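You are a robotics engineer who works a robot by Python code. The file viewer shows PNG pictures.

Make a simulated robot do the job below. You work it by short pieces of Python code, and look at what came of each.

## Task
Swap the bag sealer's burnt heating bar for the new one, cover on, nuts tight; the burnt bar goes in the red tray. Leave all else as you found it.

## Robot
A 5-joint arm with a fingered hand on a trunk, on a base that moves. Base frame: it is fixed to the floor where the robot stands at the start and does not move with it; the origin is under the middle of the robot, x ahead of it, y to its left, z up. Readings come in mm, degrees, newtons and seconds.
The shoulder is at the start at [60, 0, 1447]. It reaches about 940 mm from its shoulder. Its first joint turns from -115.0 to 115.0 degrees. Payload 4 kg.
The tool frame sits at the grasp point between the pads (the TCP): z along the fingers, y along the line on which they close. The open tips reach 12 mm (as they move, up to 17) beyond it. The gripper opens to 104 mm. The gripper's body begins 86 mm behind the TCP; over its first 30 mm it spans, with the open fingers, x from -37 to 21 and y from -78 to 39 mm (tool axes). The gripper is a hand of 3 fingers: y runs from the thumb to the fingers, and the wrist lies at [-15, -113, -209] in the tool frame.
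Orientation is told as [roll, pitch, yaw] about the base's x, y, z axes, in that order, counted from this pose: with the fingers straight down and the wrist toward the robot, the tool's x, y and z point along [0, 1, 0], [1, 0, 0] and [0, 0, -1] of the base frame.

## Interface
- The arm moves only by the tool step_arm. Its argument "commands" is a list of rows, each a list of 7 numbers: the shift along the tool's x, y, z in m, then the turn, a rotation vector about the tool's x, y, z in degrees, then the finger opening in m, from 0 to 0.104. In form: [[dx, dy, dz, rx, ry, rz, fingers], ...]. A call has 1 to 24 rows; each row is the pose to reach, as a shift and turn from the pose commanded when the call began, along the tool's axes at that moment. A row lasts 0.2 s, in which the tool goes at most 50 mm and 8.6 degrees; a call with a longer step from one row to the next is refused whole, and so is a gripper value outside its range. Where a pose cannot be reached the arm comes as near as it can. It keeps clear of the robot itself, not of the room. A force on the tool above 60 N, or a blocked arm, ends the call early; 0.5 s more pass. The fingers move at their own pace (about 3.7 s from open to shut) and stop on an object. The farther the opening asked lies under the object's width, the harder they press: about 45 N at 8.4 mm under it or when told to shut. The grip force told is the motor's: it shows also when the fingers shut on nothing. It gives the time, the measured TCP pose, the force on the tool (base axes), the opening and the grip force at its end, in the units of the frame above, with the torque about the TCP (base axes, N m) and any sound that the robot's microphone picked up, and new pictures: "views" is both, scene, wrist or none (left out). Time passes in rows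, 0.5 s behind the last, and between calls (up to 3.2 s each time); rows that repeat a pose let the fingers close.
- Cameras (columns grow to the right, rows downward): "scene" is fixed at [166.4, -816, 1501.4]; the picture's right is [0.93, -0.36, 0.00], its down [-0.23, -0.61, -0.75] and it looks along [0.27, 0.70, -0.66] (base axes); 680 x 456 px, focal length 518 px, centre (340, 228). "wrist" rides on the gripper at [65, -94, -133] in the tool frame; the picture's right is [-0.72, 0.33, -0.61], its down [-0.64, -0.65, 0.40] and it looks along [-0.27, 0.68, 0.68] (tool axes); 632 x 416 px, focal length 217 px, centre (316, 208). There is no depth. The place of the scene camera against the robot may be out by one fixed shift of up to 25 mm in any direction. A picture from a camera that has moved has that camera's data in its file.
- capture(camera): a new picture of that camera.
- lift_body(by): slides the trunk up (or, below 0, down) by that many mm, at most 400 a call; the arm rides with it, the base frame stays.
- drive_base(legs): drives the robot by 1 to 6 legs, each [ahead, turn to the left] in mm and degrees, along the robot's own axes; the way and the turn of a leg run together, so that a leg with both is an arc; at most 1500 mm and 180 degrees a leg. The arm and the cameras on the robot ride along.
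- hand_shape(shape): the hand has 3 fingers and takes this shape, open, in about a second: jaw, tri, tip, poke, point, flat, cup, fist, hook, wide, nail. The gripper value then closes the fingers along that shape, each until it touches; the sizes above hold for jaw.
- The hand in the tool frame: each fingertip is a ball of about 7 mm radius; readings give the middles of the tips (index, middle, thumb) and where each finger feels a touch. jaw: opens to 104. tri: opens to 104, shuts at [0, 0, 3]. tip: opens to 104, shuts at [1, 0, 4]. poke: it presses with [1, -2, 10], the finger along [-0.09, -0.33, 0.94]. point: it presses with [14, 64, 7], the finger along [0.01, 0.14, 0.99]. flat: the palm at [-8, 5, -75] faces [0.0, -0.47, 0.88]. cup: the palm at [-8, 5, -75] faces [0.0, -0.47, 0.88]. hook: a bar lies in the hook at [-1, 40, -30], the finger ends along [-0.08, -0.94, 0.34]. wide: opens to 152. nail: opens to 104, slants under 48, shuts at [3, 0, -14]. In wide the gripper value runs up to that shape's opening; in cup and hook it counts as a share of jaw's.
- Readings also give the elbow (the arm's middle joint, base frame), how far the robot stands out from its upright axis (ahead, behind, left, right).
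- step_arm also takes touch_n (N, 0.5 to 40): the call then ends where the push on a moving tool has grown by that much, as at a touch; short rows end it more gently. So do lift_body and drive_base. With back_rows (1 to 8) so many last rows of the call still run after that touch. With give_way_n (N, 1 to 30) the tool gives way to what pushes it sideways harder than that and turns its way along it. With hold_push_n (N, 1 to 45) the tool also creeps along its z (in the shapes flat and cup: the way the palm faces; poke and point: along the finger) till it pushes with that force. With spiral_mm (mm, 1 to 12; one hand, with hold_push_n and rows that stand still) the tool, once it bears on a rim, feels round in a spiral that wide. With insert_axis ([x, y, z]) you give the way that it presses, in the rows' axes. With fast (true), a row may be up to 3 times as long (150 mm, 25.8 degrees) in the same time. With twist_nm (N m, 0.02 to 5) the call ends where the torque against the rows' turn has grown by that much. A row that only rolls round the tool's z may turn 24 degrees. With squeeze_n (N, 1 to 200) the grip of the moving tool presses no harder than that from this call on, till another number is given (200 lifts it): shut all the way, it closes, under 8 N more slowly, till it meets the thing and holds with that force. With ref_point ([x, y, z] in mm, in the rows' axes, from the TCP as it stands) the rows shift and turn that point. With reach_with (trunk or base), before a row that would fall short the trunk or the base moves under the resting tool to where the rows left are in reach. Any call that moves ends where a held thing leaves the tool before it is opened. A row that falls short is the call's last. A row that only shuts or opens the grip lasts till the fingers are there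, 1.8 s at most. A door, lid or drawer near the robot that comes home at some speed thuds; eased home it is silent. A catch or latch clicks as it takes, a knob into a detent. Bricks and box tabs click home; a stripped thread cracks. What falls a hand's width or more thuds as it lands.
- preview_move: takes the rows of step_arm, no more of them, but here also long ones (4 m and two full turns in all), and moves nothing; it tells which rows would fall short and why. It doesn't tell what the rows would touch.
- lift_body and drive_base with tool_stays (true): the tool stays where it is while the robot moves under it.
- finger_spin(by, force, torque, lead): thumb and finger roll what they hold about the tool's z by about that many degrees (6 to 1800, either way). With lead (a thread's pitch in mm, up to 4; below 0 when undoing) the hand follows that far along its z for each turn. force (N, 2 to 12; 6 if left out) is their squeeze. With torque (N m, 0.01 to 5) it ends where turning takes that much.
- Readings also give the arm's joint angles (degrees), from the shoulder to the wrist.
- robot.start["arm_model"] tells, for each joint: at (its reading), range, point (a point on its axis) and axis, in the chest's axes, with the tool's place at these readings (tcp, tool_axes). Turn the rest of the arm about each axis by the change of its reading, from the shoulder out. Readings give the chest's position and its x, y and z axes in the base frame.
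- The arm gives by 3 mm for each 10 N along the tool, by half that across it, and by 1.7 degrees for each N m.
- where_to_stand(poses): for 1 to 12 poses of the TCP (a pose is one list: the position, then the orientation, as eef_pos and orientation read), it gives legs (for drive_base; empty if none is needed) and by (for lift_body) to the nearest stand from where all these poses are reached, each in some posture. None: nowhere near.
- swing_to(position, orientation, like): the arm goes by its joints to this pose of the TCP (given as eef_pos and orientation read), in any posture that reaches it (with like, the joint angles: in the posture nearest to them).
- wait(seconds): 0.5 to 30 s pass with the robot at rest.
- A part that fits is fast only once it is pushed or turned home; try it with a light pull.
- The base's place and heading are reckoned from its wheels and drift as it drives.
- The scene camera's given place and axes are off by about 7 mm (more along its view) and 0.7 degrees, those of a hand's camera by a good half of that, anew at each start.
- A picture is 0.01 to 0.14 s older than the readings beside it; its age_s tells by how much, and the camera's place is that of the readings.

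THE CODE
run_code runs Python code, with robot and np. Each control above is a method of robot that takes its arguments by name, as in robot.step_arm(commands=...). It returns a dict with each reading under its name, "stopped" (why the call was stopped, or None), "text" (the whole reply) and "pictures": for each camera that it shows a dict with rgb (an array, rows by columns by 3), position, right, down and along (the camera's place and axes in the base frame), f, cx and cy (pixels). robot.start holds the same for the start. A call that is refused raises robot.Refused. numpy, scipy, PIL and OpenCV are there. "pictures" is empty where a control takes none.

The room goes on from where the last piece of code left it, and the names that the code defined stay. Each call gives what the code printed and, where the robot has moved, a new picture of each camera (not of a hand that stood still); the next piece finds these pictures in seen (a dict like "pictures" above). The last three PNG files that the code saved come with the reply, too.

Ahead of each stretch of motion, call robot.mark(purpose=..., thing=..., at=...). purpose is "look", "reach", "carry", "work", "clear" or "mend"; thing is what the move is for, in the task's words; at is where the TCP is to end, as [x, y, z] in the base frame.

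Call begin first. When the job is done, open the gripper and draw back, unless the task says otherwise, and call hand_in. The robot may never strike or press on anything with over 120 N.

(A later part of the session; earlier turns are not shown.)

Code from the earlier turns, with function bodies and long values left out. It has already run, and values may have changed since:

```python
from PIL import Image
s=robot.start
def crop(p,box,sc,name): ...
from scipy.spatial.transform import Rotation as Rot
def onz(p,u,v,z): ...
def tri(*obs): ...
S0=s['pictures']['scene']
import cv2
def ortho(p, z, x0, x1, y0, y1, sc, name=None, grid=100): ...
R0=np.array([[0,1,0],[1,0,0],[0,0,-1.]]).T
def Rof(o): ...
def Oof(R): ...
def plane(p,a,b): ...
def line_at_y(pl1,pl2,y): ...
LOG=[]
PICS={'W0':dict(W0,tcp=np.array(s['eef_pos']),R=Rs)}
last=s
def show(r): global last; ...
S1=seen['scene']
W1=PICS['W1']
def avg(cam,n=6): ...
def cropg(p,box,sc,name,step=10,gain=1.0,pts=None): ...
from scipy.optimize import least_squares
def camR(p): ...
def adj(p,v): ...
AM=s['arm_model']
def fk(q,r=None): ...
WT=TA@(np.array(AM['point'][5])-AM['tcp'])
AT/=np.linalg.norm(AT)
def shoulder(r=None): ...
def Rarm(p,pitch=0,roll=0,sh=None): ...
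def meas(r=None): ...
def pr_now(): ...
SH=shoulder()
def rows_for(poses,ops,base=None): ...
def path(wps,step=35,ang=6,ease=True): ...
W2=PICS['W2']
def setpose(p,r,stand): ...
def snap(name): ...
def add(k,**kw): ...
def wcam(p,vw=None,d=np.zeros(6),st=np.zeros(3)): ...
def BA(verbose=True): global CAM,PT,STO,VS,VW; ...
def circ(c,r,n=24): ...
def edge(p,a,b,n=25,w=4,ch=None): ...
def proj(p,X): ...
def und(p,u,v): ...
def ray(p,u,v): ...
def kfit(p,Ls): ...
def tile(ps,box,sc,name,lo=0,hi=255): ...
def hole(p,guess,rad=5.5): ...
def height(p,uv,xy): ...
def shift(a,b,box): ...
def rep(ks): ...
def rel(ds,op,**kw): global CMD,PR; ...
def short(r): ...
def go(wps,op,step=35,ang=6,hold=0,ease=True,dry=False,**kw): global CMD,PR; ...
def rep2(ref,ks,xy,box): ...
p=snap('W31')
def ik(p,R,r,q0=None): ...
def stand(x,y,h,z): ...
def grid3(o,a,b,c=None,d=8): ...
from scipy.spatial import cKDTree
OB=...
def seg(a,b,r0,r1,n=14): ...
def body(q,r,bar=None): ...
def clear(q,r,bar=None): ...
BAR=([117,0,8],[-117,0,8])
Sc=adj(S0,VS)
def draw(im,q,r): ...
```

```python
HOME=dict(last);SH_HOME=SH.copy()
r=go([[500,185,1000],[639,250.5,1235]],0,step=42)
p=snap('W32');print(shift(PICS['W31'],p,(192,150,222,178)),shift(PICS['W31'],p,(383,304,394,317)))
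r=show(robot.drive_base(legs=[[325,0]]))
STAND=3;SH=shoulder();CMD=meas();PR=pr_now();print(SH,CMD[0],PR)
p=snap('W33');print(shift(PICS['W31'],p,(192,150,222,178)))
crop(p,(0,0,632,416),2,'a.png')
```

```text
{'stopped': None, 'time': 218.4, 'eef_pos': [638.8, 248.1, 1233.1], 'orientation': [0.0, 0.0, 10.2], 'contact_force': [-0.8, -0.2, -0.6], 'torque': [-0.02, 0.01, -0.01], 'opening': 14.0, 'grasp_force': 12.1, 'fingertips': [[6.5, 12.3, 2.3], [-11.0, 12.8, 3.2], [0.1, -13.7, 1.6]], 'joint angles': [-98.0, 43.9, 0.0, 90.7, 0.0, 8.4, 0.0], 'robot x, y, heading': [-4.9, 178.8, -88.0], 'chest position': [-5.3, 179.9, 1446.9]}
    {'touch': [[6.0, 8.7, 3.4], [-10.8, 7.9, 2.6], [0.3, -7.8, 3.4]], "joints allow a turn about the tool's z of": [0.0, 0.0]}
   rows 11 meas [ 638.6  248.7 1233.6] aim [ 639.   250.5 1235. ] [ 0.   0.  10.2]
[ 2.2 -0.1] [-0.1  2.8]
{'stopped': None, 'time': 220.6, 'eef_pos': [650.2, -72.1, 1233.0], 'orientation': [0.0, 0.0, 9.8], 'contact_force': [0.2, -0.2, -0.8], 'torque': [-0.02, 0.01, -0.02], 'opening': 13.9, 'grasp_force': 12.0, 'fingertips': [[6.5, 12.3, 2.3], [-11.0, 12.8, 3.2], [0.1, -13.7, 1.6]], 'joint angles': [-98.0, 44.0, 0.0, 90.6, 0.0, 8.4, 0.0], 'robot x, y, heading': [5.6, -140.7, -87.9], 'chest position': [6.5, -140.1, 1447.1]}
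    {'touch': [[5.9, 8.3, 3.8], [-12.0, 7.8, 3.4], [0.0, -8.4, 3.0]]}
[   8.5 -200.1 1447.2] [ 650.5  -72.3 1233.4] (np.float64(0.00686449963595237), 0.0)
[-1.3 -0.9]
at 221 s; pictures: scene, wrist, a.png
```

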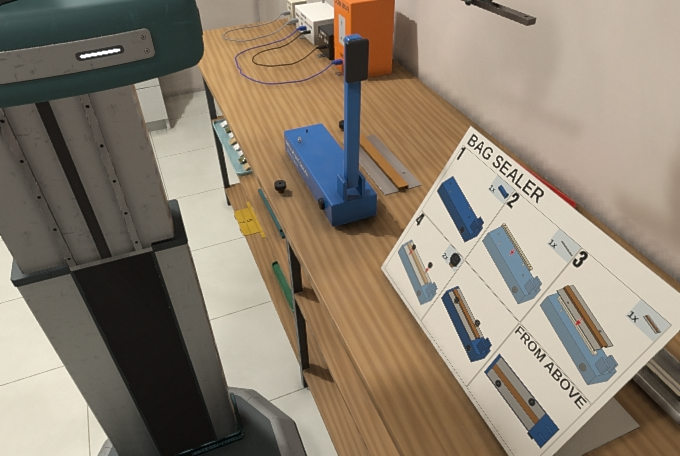

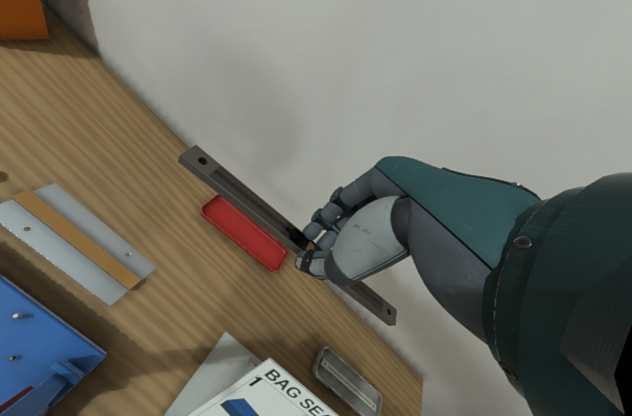

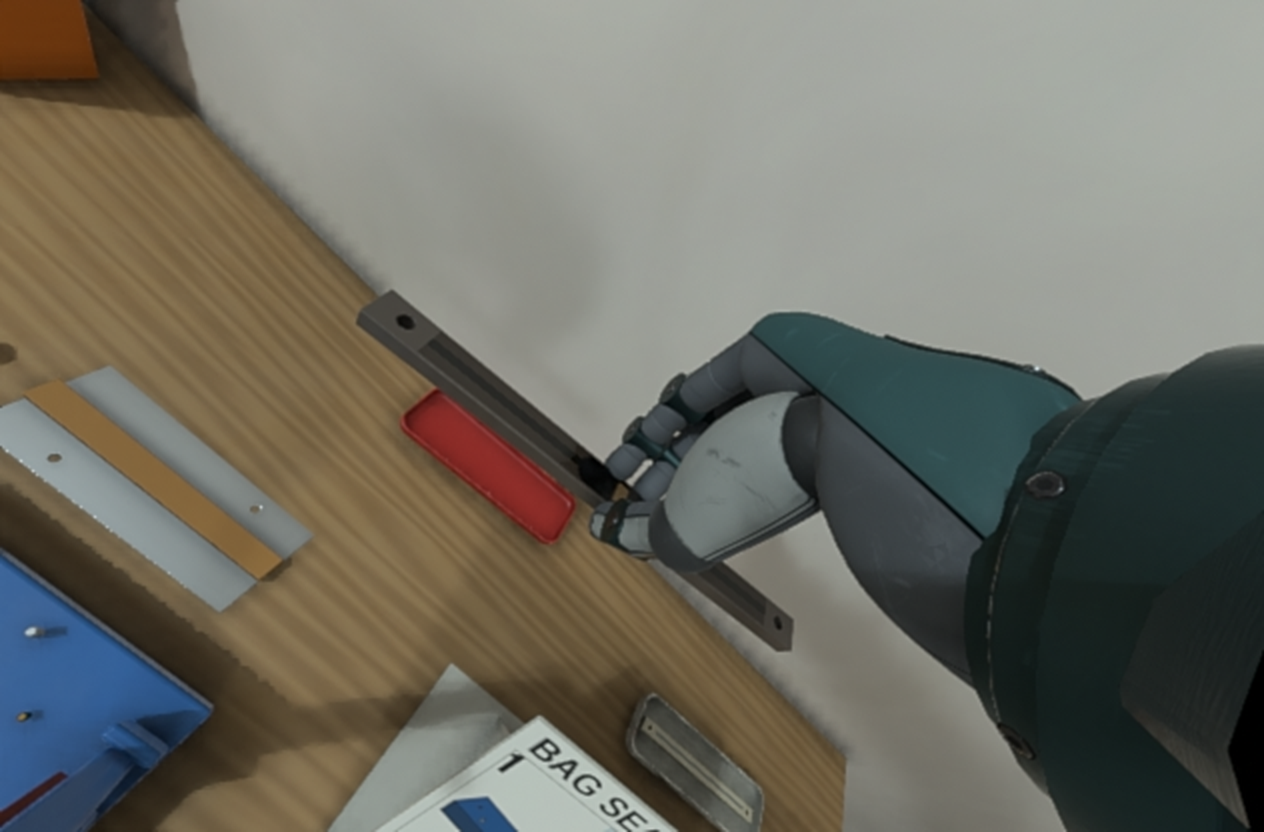

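```python
p=PICS['W33'];c=wcam(p)
print([np.round(hole(PICS[k],(202.5,160.5),7),2).tolist() for k in('W31','W32','W33')])
print('check pinR',onz(c,11,358,866),'stud2',onz(c,16,316,874.5),'bdTL',onz(c,270,357.5,1066),proj(c,PT['bdTL']))
ortho(c,817,740,960,-220,130,3.5,'a.png',grid=20)
ortho(c,810,640,900,-720,-330,3.5,'b.png',grid=20)
cropg(p,(295,335,405,416),11,'c.png',gain=1.4)
```

```text
[[202.45, 160.63], [203.68, 159.68], [202.61, 161.02]]
check pinR [463.2  46.2 866. ] stud2 [492.8  85.9 874.5] bdTL [ 612.8 -170.  1066. ] [271.1 361.5]
at 221 s; pictures: a.png, b.png, c.png
```

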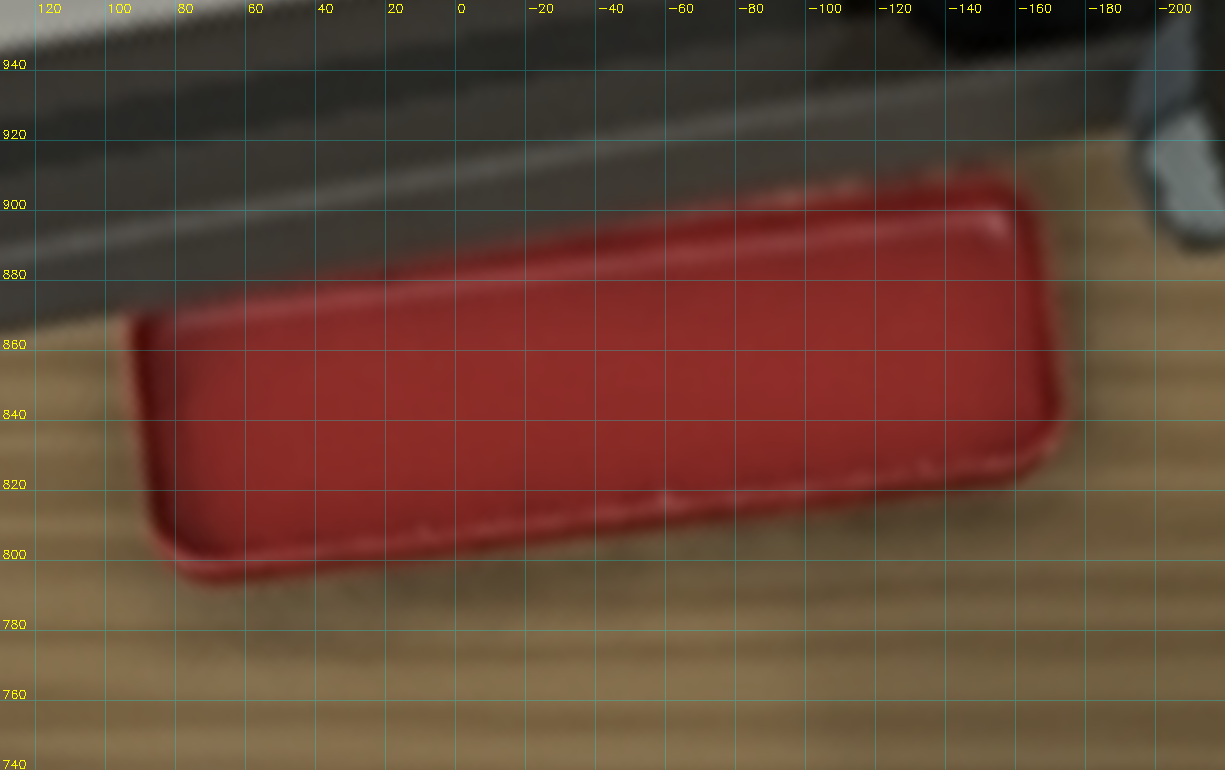

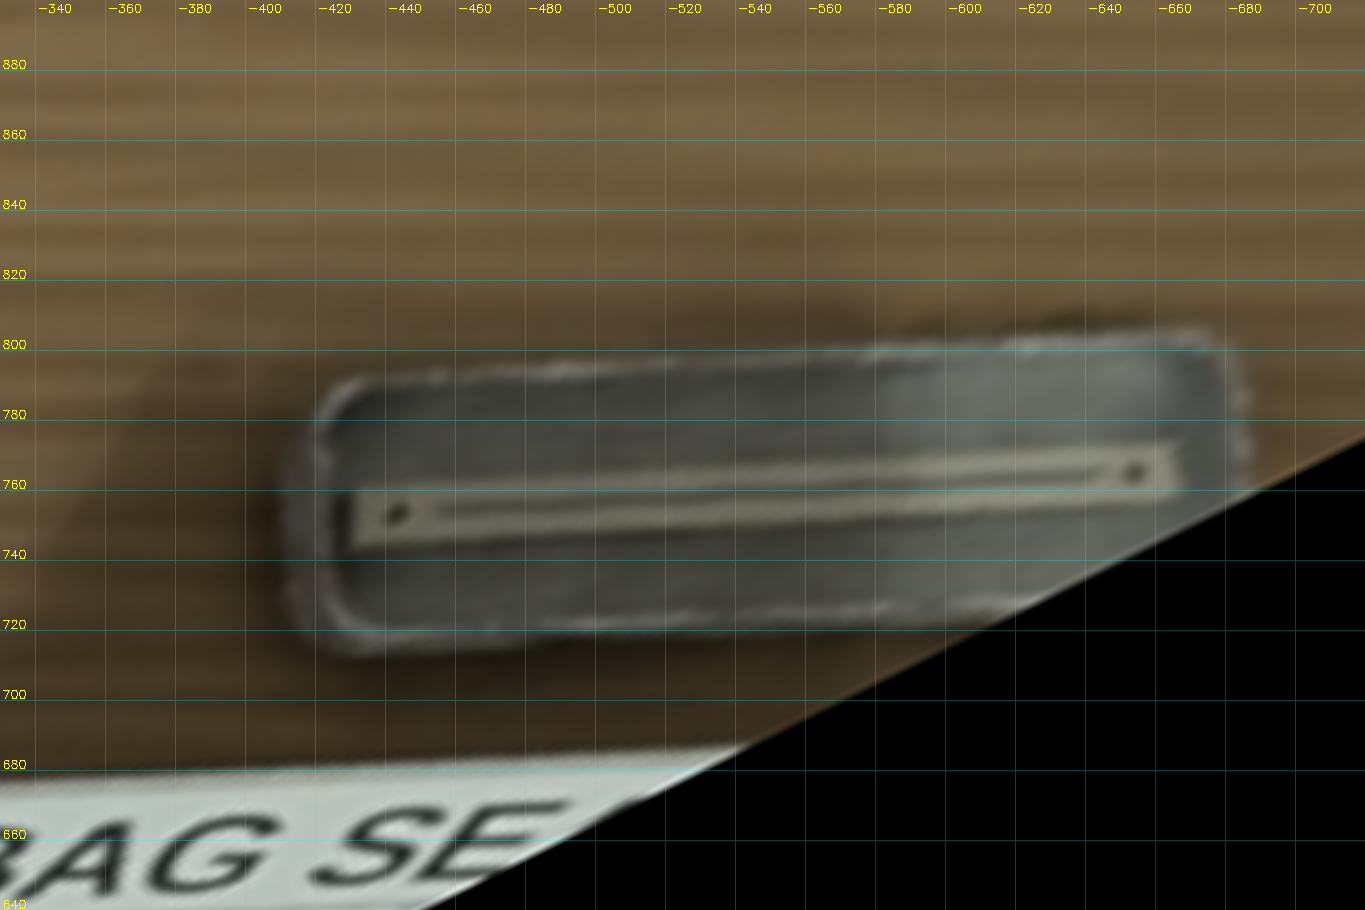

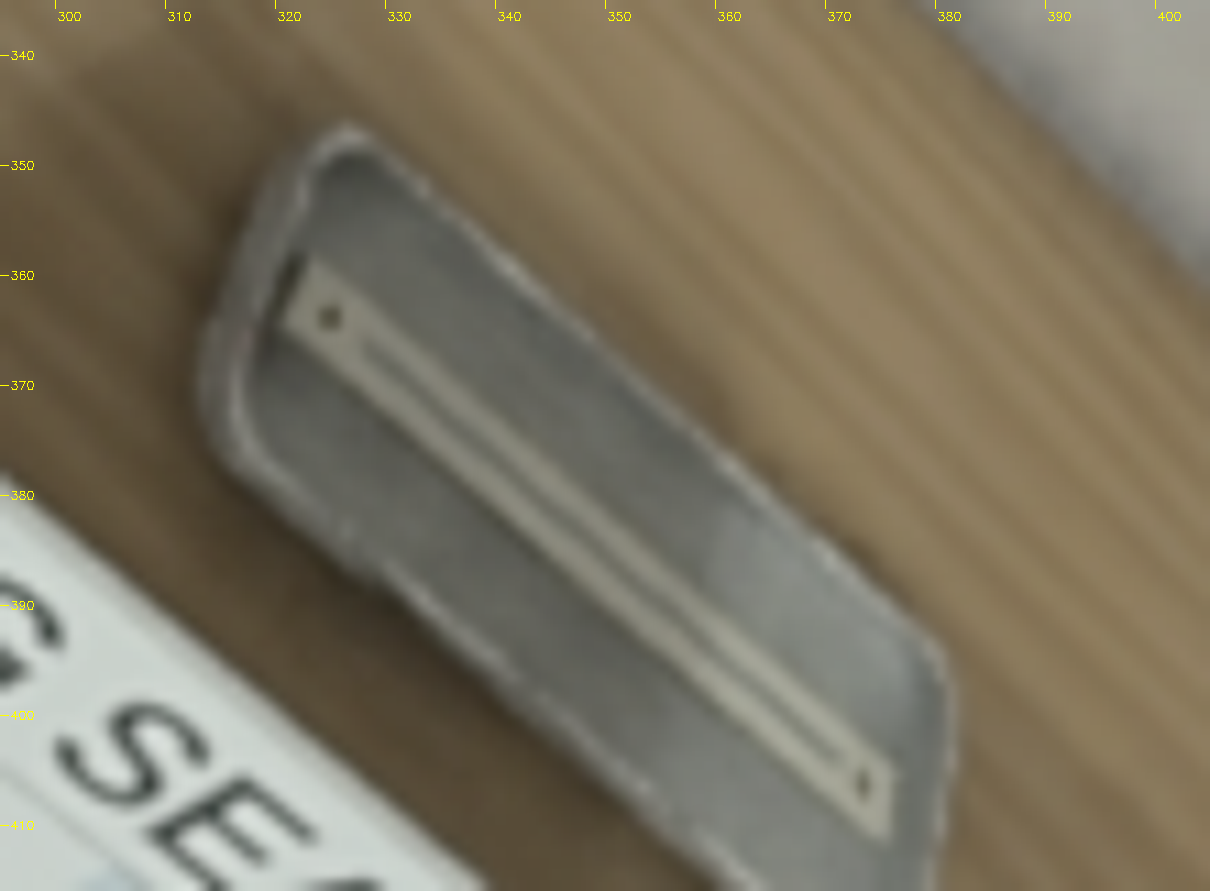

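```python
def onx(p,u,v,x): o,d=ray(p,u,v);return o+d*(x-o[0])/d[0]
c=CAM['W2'];print([onx(c,*q,452) for q in [(413,72),(427,72),(431,80)]],[onx(c,*q,446) for q in [(437,87),(401,124)]])
c=CAM['W1'];print([onx(c,*q,446) for q in [(318,13),(326,1)]])
box=np.r_[grid3([450,-35,860],[30,0,0],[0,42,0],[0,0,325],d=30),grid3([446,-52,1075],[40,0,0],[0,20,0],[0,0,110],d=30)]
cropg(W2,(270,55,450,245),5,'a.png',pts=proj(CAM['W2'],box))
cropg(PICS['W33']['scene'],(310,20,400,200),5,'b.png',pts=proj(Sc,box))
crop(PICS['W32'],(0,0,632,416),1.5,'c.png')
st=dict(last);st['chest position']=[6.5,-140.1,1085]
for z in (860,815):
    P_=np.array([856,-39,z*1.]);R=Rarm(P_,-18,0);q,e=ik(P_,R,st);print(Oof(R),q,e,clear(q,st,BAR))
go([[856,-39,1222,-18]],0,dry=True);
```

```text
[array([ 452. ,   -3.1, 1163.1]), array([ 452. ,  -19.4, 1177.7]), array([ 452. ,  -33. , 1177.1])] [array([ 446. ,  -44.6, 1176.4]), array([ 446. ,  -43.4, 1110.5])]
[array([ 446. ,  -46.2, 1111.2]), array([ 446.,  -46., 1124.])]
[  0.  -18.    9.8] [-97.8  81.7   0.   26.1   0.   17.1   0.1] 0.1451845130662083 {'lever': (20, 'fore'), 'board': (31, 'fore')}
[  0.  -18.    9.8] [-97.8  92.5   0.   12.3   0.   20.2   0.1] 0.3453485831481316 {'lever': (33, 'fore'), 'board': (27, 'fore')}
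7 every row is in reach
fingertips at the last pose, as now bent (base frame): [[868.0, -32.0, 1223.0], [871.0, -48.0, 1223.0], [844.0, -42.0, 1216.0]]
at 221 s; pictures: scene, wrist, a.png, b.png, c.png
```

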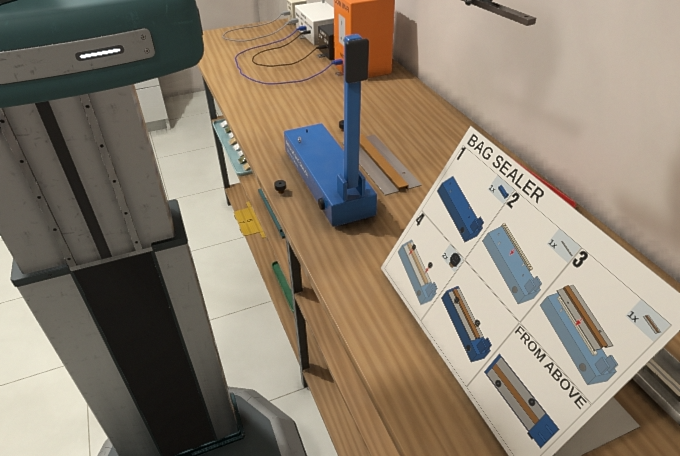

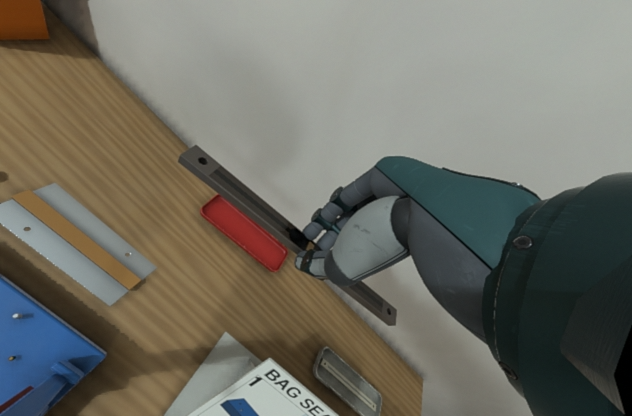

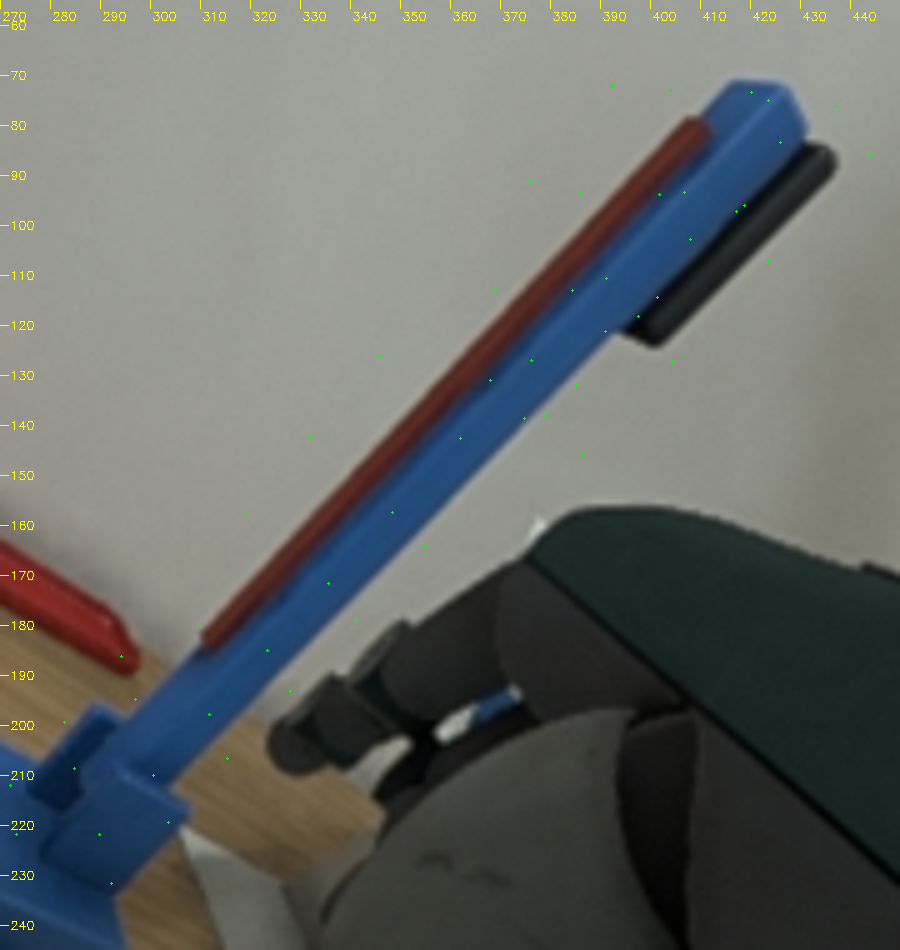

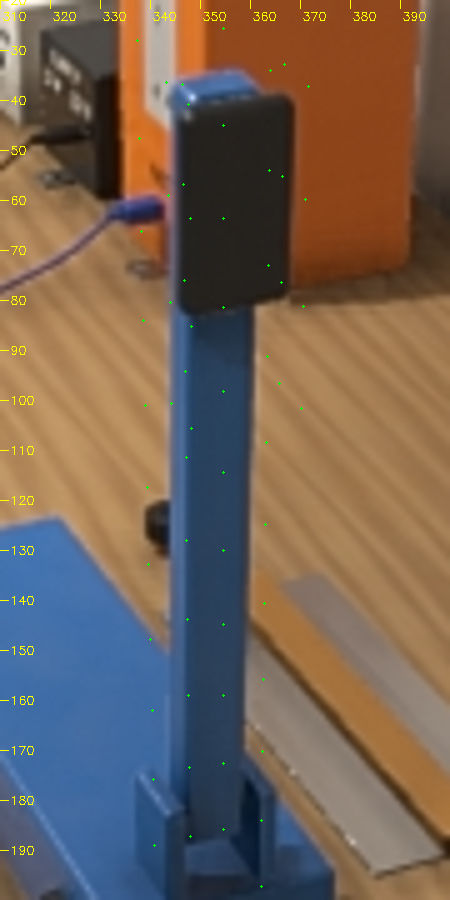

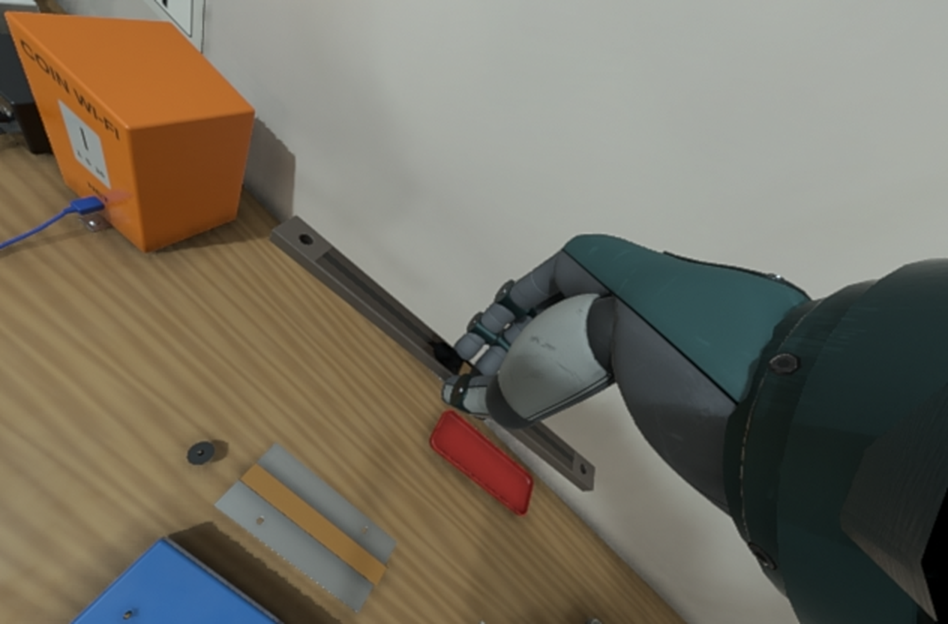

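```python
def lift(by,**kw):
    global CMD,SH
    z0=last['chest position'][2];r=show(robot.lift_body(by=by,**kw));dz=r['chest position'][2]-z0
    CMD=(CMD[0]+[0,0,dz],CMD[1]);SH=SH+[0,0,dz]
    if r['stopped']: raise RuntimeError(r['stopped'])
    return r
r=go([[855,-39,1222,-18]],0,step=38)
r=lift(-372)
p=snap('W34');c=wcam(p)
ortho(c,819,740,960,-220,130,3.5,'a.png',grid=20)
cropg(p,(130,110,430,370),4,'b.png',gain=1.2,step=20)
```

```text
{'stopped': None, 'time': 222.6, 'eef_pos': [854.2, -38.8, 1221.5], 'orientation': [0.1, -17.7, 9.8], 'contact_force': [0.3, -0.7, 0.2], 'torque': [0.01, 0.02, 0.0], 'opening': 13.9, 'grasp_force': 12.1, 'fingertips': [[6.5, 12.3, 2.3], [-11.0, 12.8, 3.2], [0.1, -13.7, 1.6]], 'joint angles': [-97.9, 80.9, 0.0, 27.7, 0.0, 16.6, 0.1], 'robot x, y, heading': [5.6, -140.5, -87.9], 'chest position': [6.8, -140.8, 1446.9]}
    {'touch': [[6.4, 8.2, 3.1], [-10.6, 7.9, 3.0], [-0.4, -7.8, 3.6]], "joints allow a turn about the tool's z of": [0.0, 0.0]}
   rows 7 meas [ 854.3  -38.9 1221.6] aim [ 855.  -39. 1222.] [  0.  -18.    9.8]
{'stopped': None, 'time': 228.4, 'eef_pos': [856.1, -38.4, 849.7], 'orientation': [-0.1, -18.0, 9.8], 'contact_force': [0.0, 0.1, -1.1], 'torque': [0.03, -0.03, 0.02], 'opening': 13.1, 'grasp_force': 12.2, 'fingertips': [[4.9, 12.4, 3.1], [-11.6, 11.2, 3.6], [-0.4, -13.7, 2.6]], 'joint angles': [-97.9, 80.9, 0.0, 27.6, 0.0, 16.4, -0.1], 'robot x, y, heading': [5.6, -140.5, -87.9], 'chest position': [7.3, -141.2, 1075.6]}
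    {'touch': [[4.3, 7.2, 4.3], [-11.1, 6.5, 3.2], [-0.2, -8.8, 4.3]]}
at 228 s; pictures: scene, wrist, a.png, b.png
```

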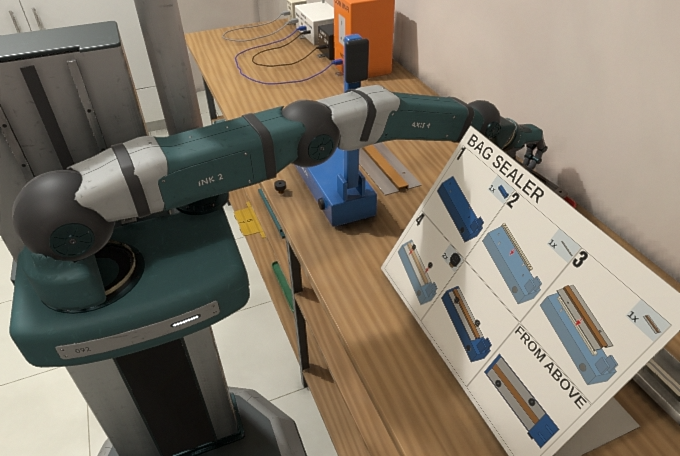

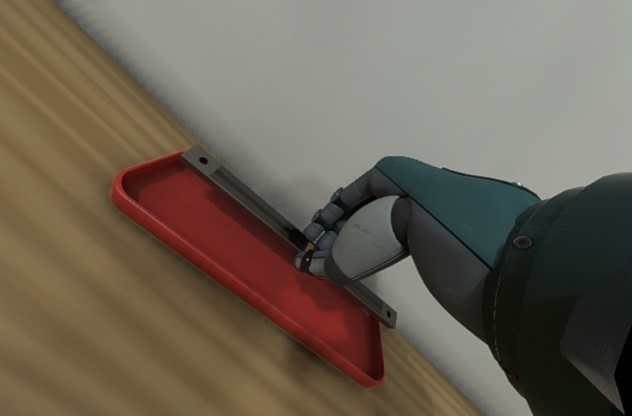

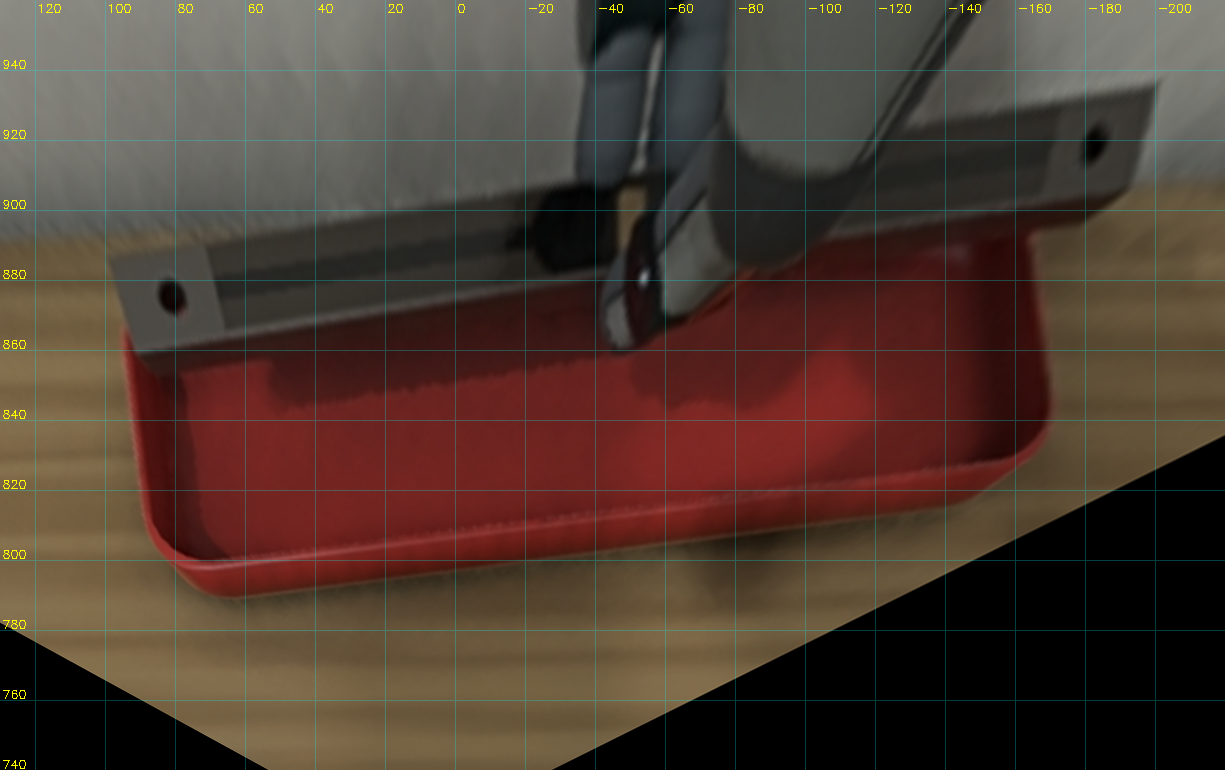

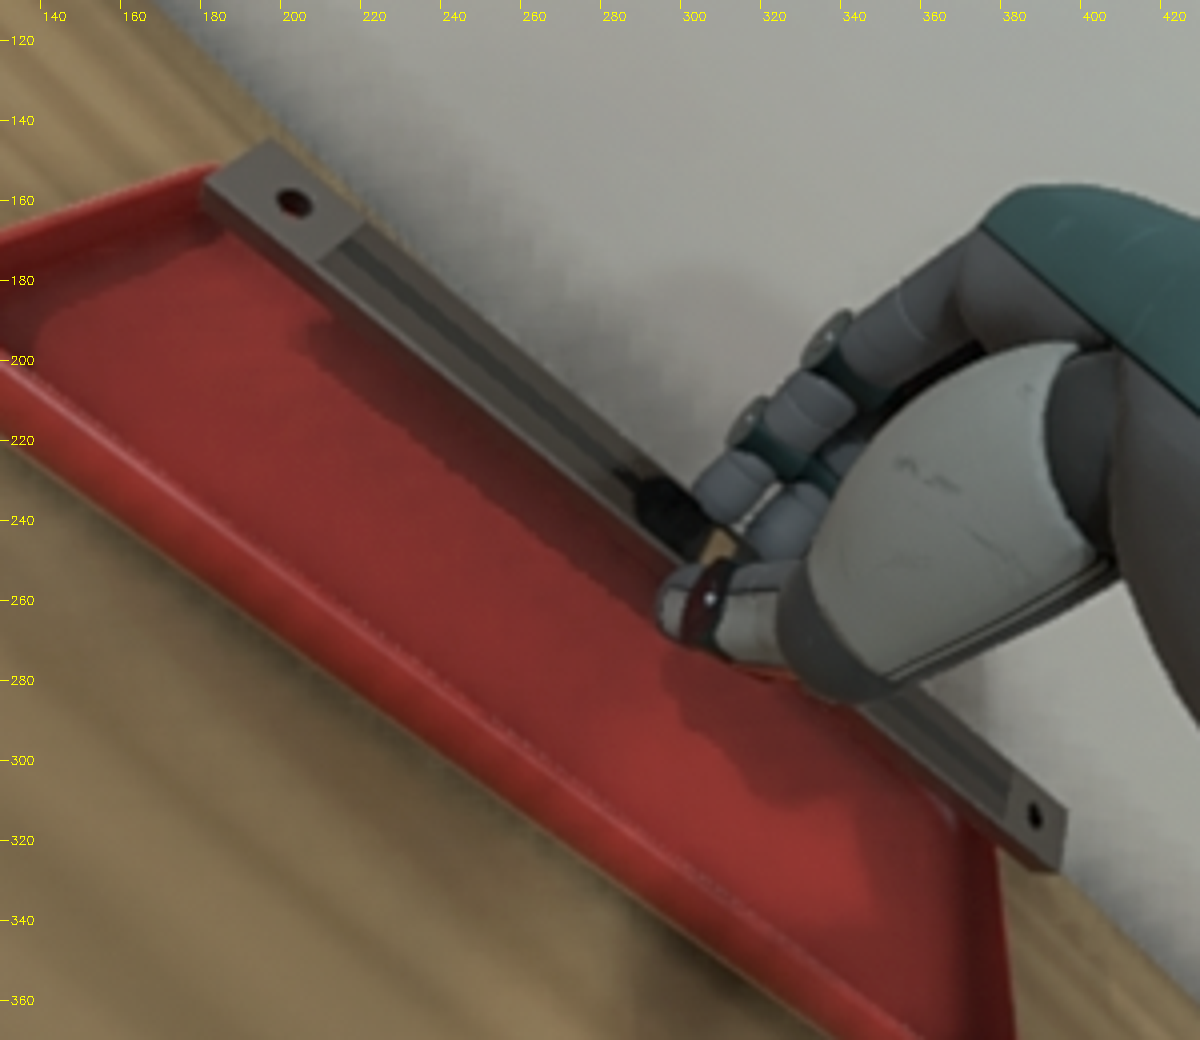

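```python
r=go([[855,-39,822,-18]],0,step=14)
r=rel([[0,0,-z] for z in np.arange(1.5,13,1.5)],0,touch_n=2)
p=snap('W35')
cropg(p,(110,90,430,370),4,'b.png',gain=1.2,step=20)
```

```text
{'stopped': None, 'time': 229.5, 'eef_pos': [854.7, -37.9, 820.4], 'orientation': [0.0, -17.9, 9.9], 'contact_force': [-0.2, 1.2, -1.5], 'torque': [-0.01, -0.03, 0.02], 'opening': 13.2, 'grasp_force': 12.2, 'fingertips': [[4.9, 12.4, 3.1], [-11.6, 11.2, 3.6], [-0.4, -13.7, 2.6]], 'joint angles': [-97.9, 85.8, 0.0, 22.8, 0.0, 16.5, -0.1], 'robot x, y, heading': [5.6, -140.5, -87.9], 'chest position': [7.3, -141.2, 1075.7]}
    {'touch': [[4.8, 7.1, 3.6], [-11.6, 7.3, 2.6], [0.4, -9.3, 3.5]], "joints allow a turn about the tool's z of": [0.0, 0.0]}
   rows 4 meas [855.  -38.6 821. ] aim [855. -39. 822.] [  0.  -18.    9.8]
{'stopped': "stopped in row 3: the force on the tool changed by as much as was asked; the commanded pose now lies on the row's line, as far along as the tool got", 'time': 230.5, 'eef_pos': [854.8, -37.8, 820.4], 'orientation': [0.0, -17.9, 9.9], 'contact_force': [-0.2, -1.1, 0.0], 'torque': [0.01, 0.03, 0.01], 'opening': 13.5, 'grasp_force': 11.5, 'fingertips': [[4.9, 12.4, 3.1], [-11.6, 11.2, 3.6], [-0.4, -13.7, 2.6]], 'joint angles': [-97.9, 85.7, 0.0, 22.9, 0.0, 16.4, -0.1], 'robot x, y, heading': [5.6, -140.5, -87.9], 'chest position': [7.4, -141.2, 1075.6]}
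    {'touch': [[4.4, 6.6, 4.8], [-10.7, 7.5, 3.3], [-0.2, -9.0, 4.1]], "joints allow a turn about the tool's z of": [0.0, 0.0], 'stopped in row 3': "the force on the tool changed by as much as was asked; the commanded pose now lies on the row's line, as far along as the tool got"}
   meas [855.2 -38.6 821.3]
at 230 s; pictures: scene, wrist, b.png
```

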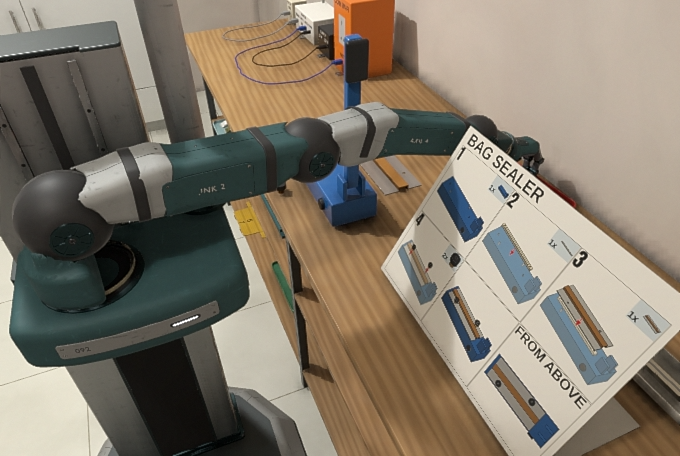

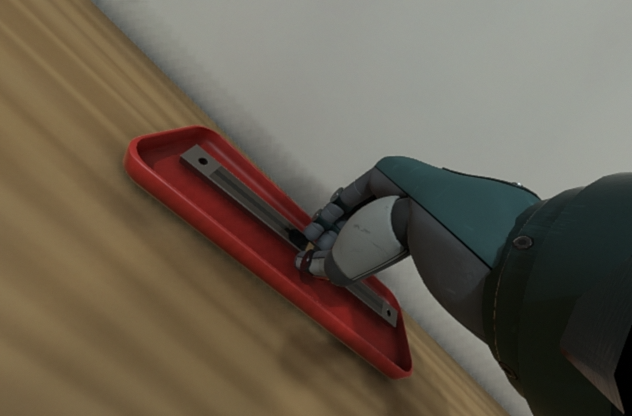

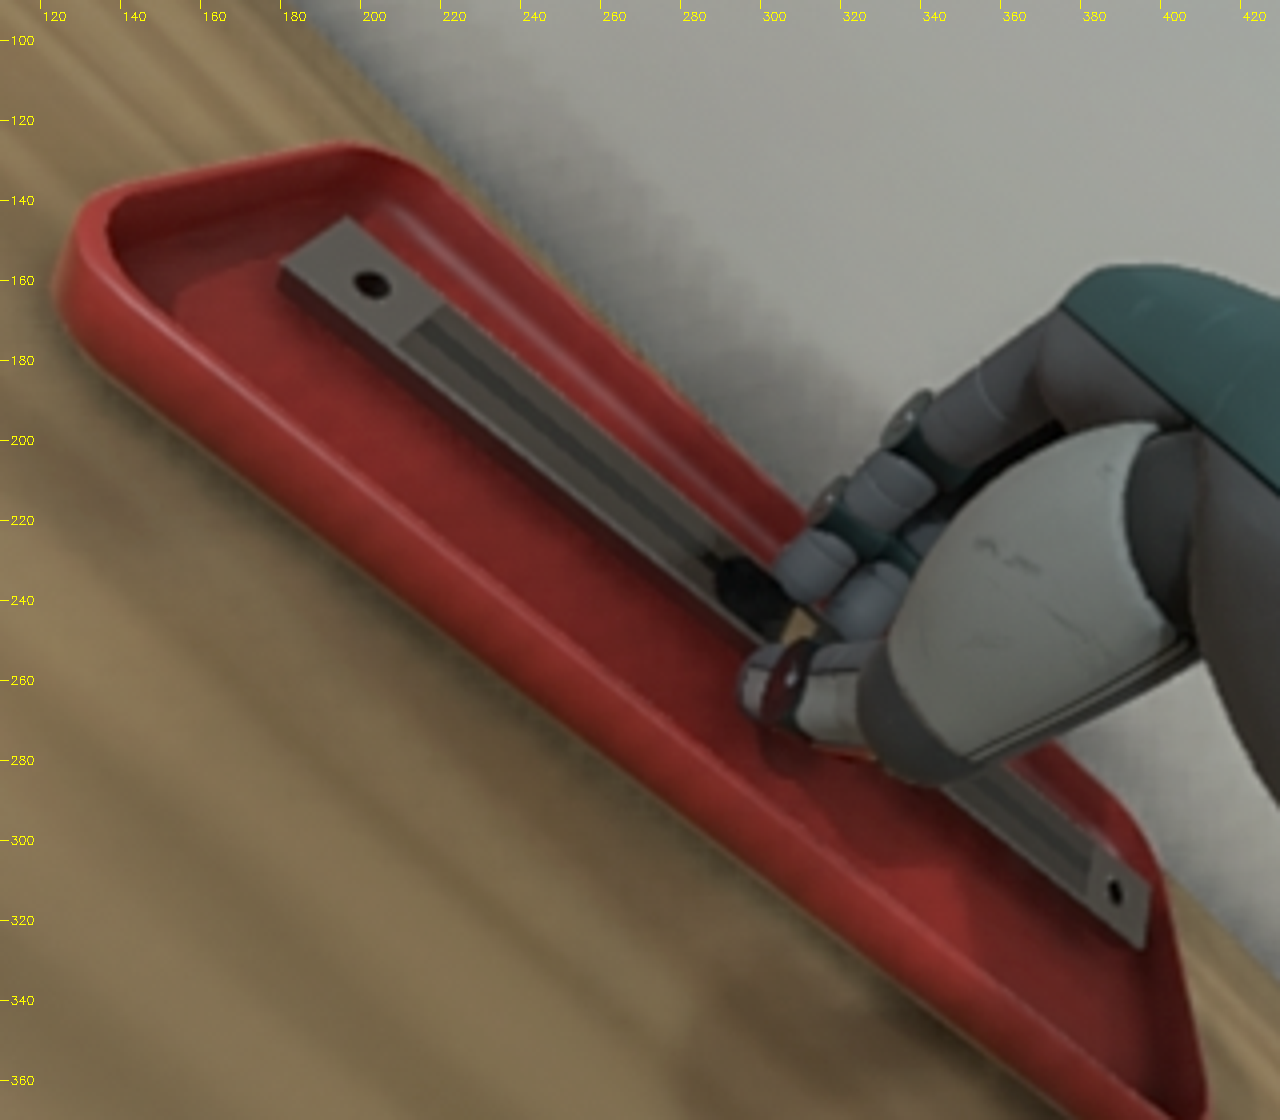

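```python
robot.mark(purpose='clear',thing='burnt heating bar',at=[855,-39,995])
r=rel([[0,0,-2],[0,0,-2]],[0,25])
r=lift(175)
p=snap('W36')
crop(p,(0,0,632,416),2,'a.png')
# board plane from the scene picture
Sc=adj(S0,VS);b0=onz(Sc,381,268,802);b1=onz(Sc,501,456,802);d=(b1-b0)/np.linalg.norm(b1-b0);print(b0,b1,np.degrees(np.arctan2(d[0],-d[1])))
n=np.cross(d,PT['bdTL']-PT['bdBL']);n/=np.linalg.norm(n)
def onpl(p,u,v,n,x0): o,dd=ray(p,u,v);return o+dd*((x0-o)@n)/(dd@n)
print([onpl(Sc,*q,n,PT['bdBL']) for q in[(553,456),(620,389),(675,335),(680,293),(471,126)]])
```

```text
{'stopped': None, 'time': 231.9, 'eef_pos': [856.1, -39.3, 819.7], 'orientation': [0.0, -18.1, 10.0], 'contact_force': [1.7, -0.3, 3.9], 'torque': [0.02, 0.02, 0.02], 'opening': 25.0, 'grasp_force': 0.0, 'fingertips': [[6.2, 17.0, 4.1], [-11.4, 17.5, 3.2], [0.1, -17.9, 1.8]], 'joint angles': [-97.9, 86.4, 0.0, 21.6, 0.0, 16.9, -0.1], 'robot x, y, heading': [5.6, -140.5, -87.9], 'chest position': [7.0, -141.2, 1075.7]}
    {'touch': [None, None, [3.9, -19.7, 10.7]], "joints allow a turn about the tool's z of": [0.0, 0.0]}
   meas [856.2 -39.2 821.1]
{'stopped': None, 'time': 237.4, 'eef_pos': [855.8, -39.3, 993.0], 'orientation': [-0.1, -18.0, 9.8], 'contact_force': [-1.0, -0.1, -0.5], 'torque': [0.02, -0.07, 0.01], 'opening': 26.4, 'grasp_force': 0.0, 'fingertips': [[5.7, 18.7, 4.3], [-11.4, 20.3, 3.4], [0.3, -21.3, 3.1]], 'joint angles': [-97.9, 83.9, 0.0, 24.9, 0.0, 16.1, -0.1], 'robot x, y, heading': [5.6, -140.5, -87.9], 'chest position': [7.2, -141.2, 1237.5]}
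[ 461.1 -179.2  802. ] [ 470.6 -562.2  802. ] 1.4207189716198485
[array([ 503.5, -604.9,  861.2]), array([ 564.4, -600.9,  967.1]), array([ 607.3, -598.7, 1041.4]), array([ 624.7, -572.7, 1072.8]), array([ 610.9, -174.6, 1066. ])]
at 237 s; pictures: scene, wrist, a.png
```

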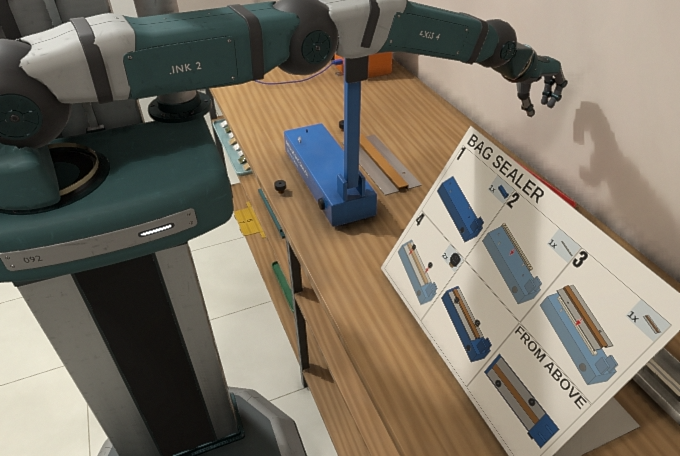

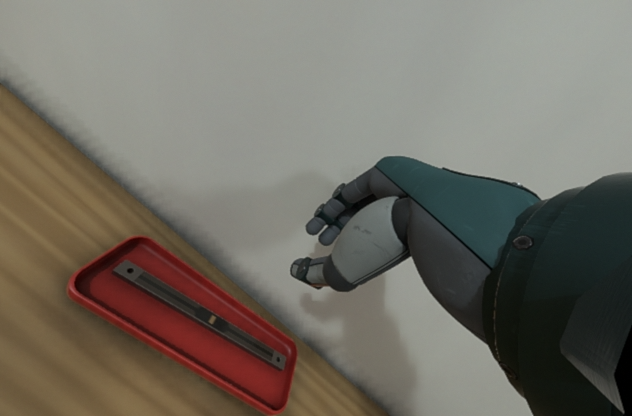

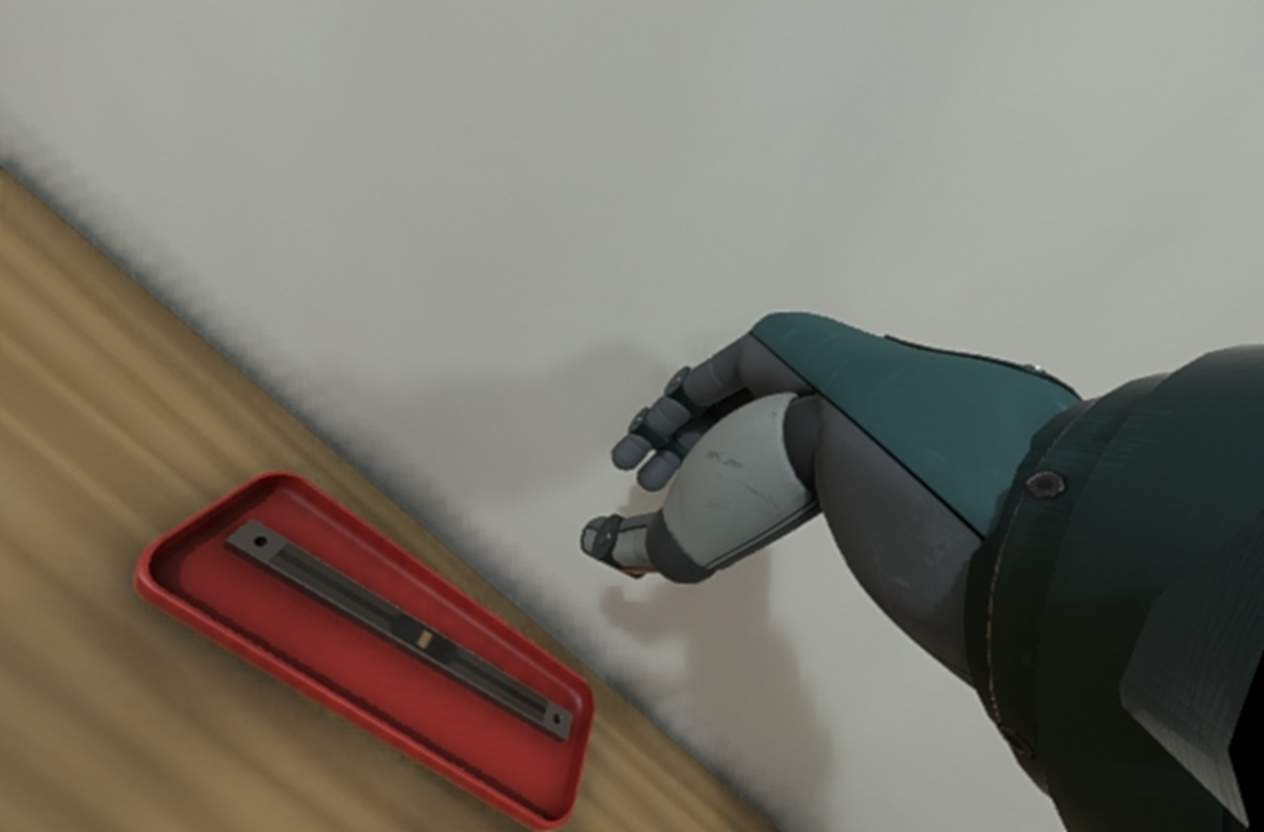

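```python
SH=shoulder();CMD=meas();PR=pr_now()
OB['board']=cKDTree(grid3([461,-179,802],[12,-423,0],[153,4,268],[4,0,-2],d=5))
print('white thing',tri((CAM['W1'],385,407),(CAM['W2'],405,405)))
print('right leg',onz(CAM['W1'],305,414,0),onz(CAM['W2'],357,416,0))
tile([W1,W2],(280,320,500,416),3.2,'a.png',0,200)
def Rtilt(yaw,th,pit=0): return Rot.from_euler('xyz',[th,pit,yaw],degrees=True).as_matrix()@R0
def base_for(P_,R,r=None):
    """how far to drive straight so that pose is reached exactly"""
    r=r or last;W=P_+R@WT;a=(R@AT)[:2];a/=np.linalg.norm(a);h=np.array(r['chest axes'][0])[:2];s0=shoulder(r)[:2]
    return np.linalg.solve(np.array([h,a]).T,W[:2]-s0)[0]
def moved(L,z=None):
    st=dict(last);c=np.array(last['chest position'])+L*np.array(last['chest axes'][0]);c[2]=z or c[2];st['chest position']=c;return st
NB=np.array([759,-548.5,815.5]);u=np.array([np.sin(np.radians(3.3)),-np.cos(np.radians(3.3)),0])
for th in (0,2.5,4):
  for so in (55,62,70,78):
    P_=NB+so*u;R=Rtilt(3,th);L=base_for(P_,R);st=moved(L);q,e=ik(P_,R,st);print(th,so,round(L),q,round(e,1),clear(q,st)['board'])
print([clear(last['joint angles'],moved(L))['board'] for L in (0,100,200,400,520)])
```

```text
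white thing (array([  369.5, -1154.5,   338.4]), [0.2, 0.2])
right leg [ 461.7 -991.4    0. ] [  436.8 -1203.8     0. ]
0 55 456 [-91.1  83.4   0.   49.6   0.   10.   -0. ] 0.0 (-15, 'fore')
0 62 463 [-91.1  83.5   0.   49.5   0.   10.   -0. ] 0.0 (-8, 'fore')
0 70 471 [-91.1  83.5   0.   49.4   0.   10.1  -0. ] 0.0 (0, 'fore')
0 78 479 [-91.1  83.6   0.   49.3   0.   10.1  -0. ] 0.0 (8, 'fore')
2.5 55 502 [-94.4  84.    0.   48.5   0.   10.4   4.1] 0.0 (-4, 'fore')
2.5 62 509 [-94.4  84.1   0.   48.4   0.   10.5   4.1] 0.0 (3, 'fore')
2.5 70 517 [-94.4  84.1   0.   48.3   0.   10.5   4.1] 0.0 (11, 'fore')
2.5 78 525 [-94.4  84.1   0.   48.2   0.   10.6   4.1] 0.0 (19, 'fore')
4 55 529 [-96.4  84.6   0.   47.3   0.   10.9   6.6] 0.0 (2, 'fore')
4 62 536 [-96.4  84.7   0.   47.2   0.   10.9   6.6] 0.0 (9, 'fore')
4 70 544 [-96.4  84.7   0.   47.1   0.   11.    6.6] 0.0 (17, 'fore')
4 78 552 [-96.4  84.8   0.   47.    0.   11.1   6.6] 0.0 (25, 'fore')
[(93, 'fore'), (66, 'fore'), (66, 'fore'), (66, 'fore'), (67, 'fore')]
at 237 s; pictures: a.png
```

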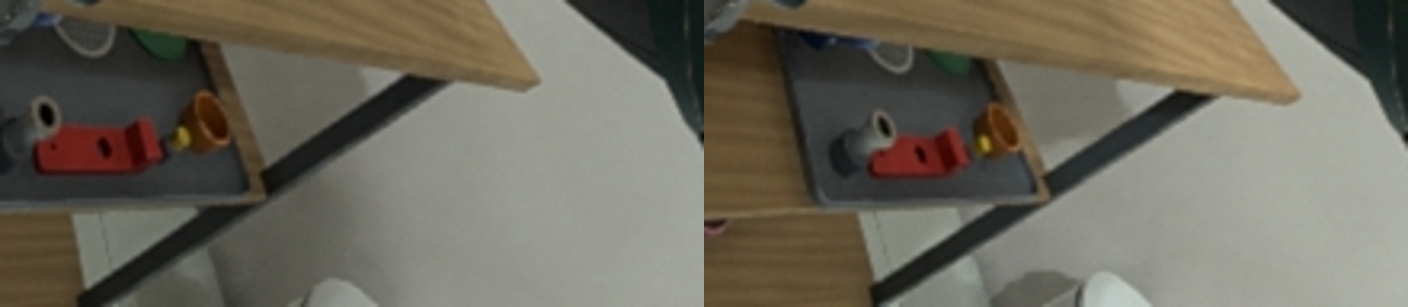

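```python
P_=NB+67*u;R=Rtilt(3,3);L=base_for(P_,R);print(L,robot.where_to_stand(poses=[[*map(float,P_),3,0,3]])['text'])
robot.mark(purpose='reach',thing='new heating bar',at=[float(v) for v in P_])
r=show(robot.drive_base(legs=[[float(round(L+3)),0]]))
STAND=4;SH=shoulder();CMD=meas();PR=pr_now();print(SH,CMD[0],PR,base_for(P_,R),last['chest axes'])
p=snap('W37');c=wcam(p)
crop(p,(0,0,632,416),2,'a.png')
ortho(c,811,640,900,-720,-330,3.5,'b.png',grid=20);
```

```text
522.798274278209 legs: [[525.0, 0.0], [0.0, 30.0]]
by: -200.0
{'stopped': None, 'time': 240.8, 'eef_pos': [872.4, -564.9, 993.0], 'orientation': [-0.1, -17.9, 9.7], 'contact_force': [0.0, -0.9, -0.2], 'torque': [0.02, 0.0, -0.02], 'opening': 26.4, 'grasp_force': 0.0, 'fingertips': [[5.7, 18.7, 4.3], [-11.4, 20.3, 3.4], [0.3, -21.3, 3.1]], 'joint angles': [-97.9, 83.8, 0.0, 25.1, 0.0, 16.1, -0.1], 'robot x, y, heading': [23.7, -665.9, -88.5], 'chest position': [24.5, -663.8, 1237.1]}
[  26.4 -723.8 1237.1] [ 872.6 -564.4  993.2] (np.float64(-17.94980561082898), -0.1) -0.07101246583026807 [[0.0312, -0.9995, -0.0003], [0.9995, 0.0312, -0.0003], [0.0003, -0.0003, 1.0]]
at 241 s; pictures: scene, wrist, a.png, b.png
```

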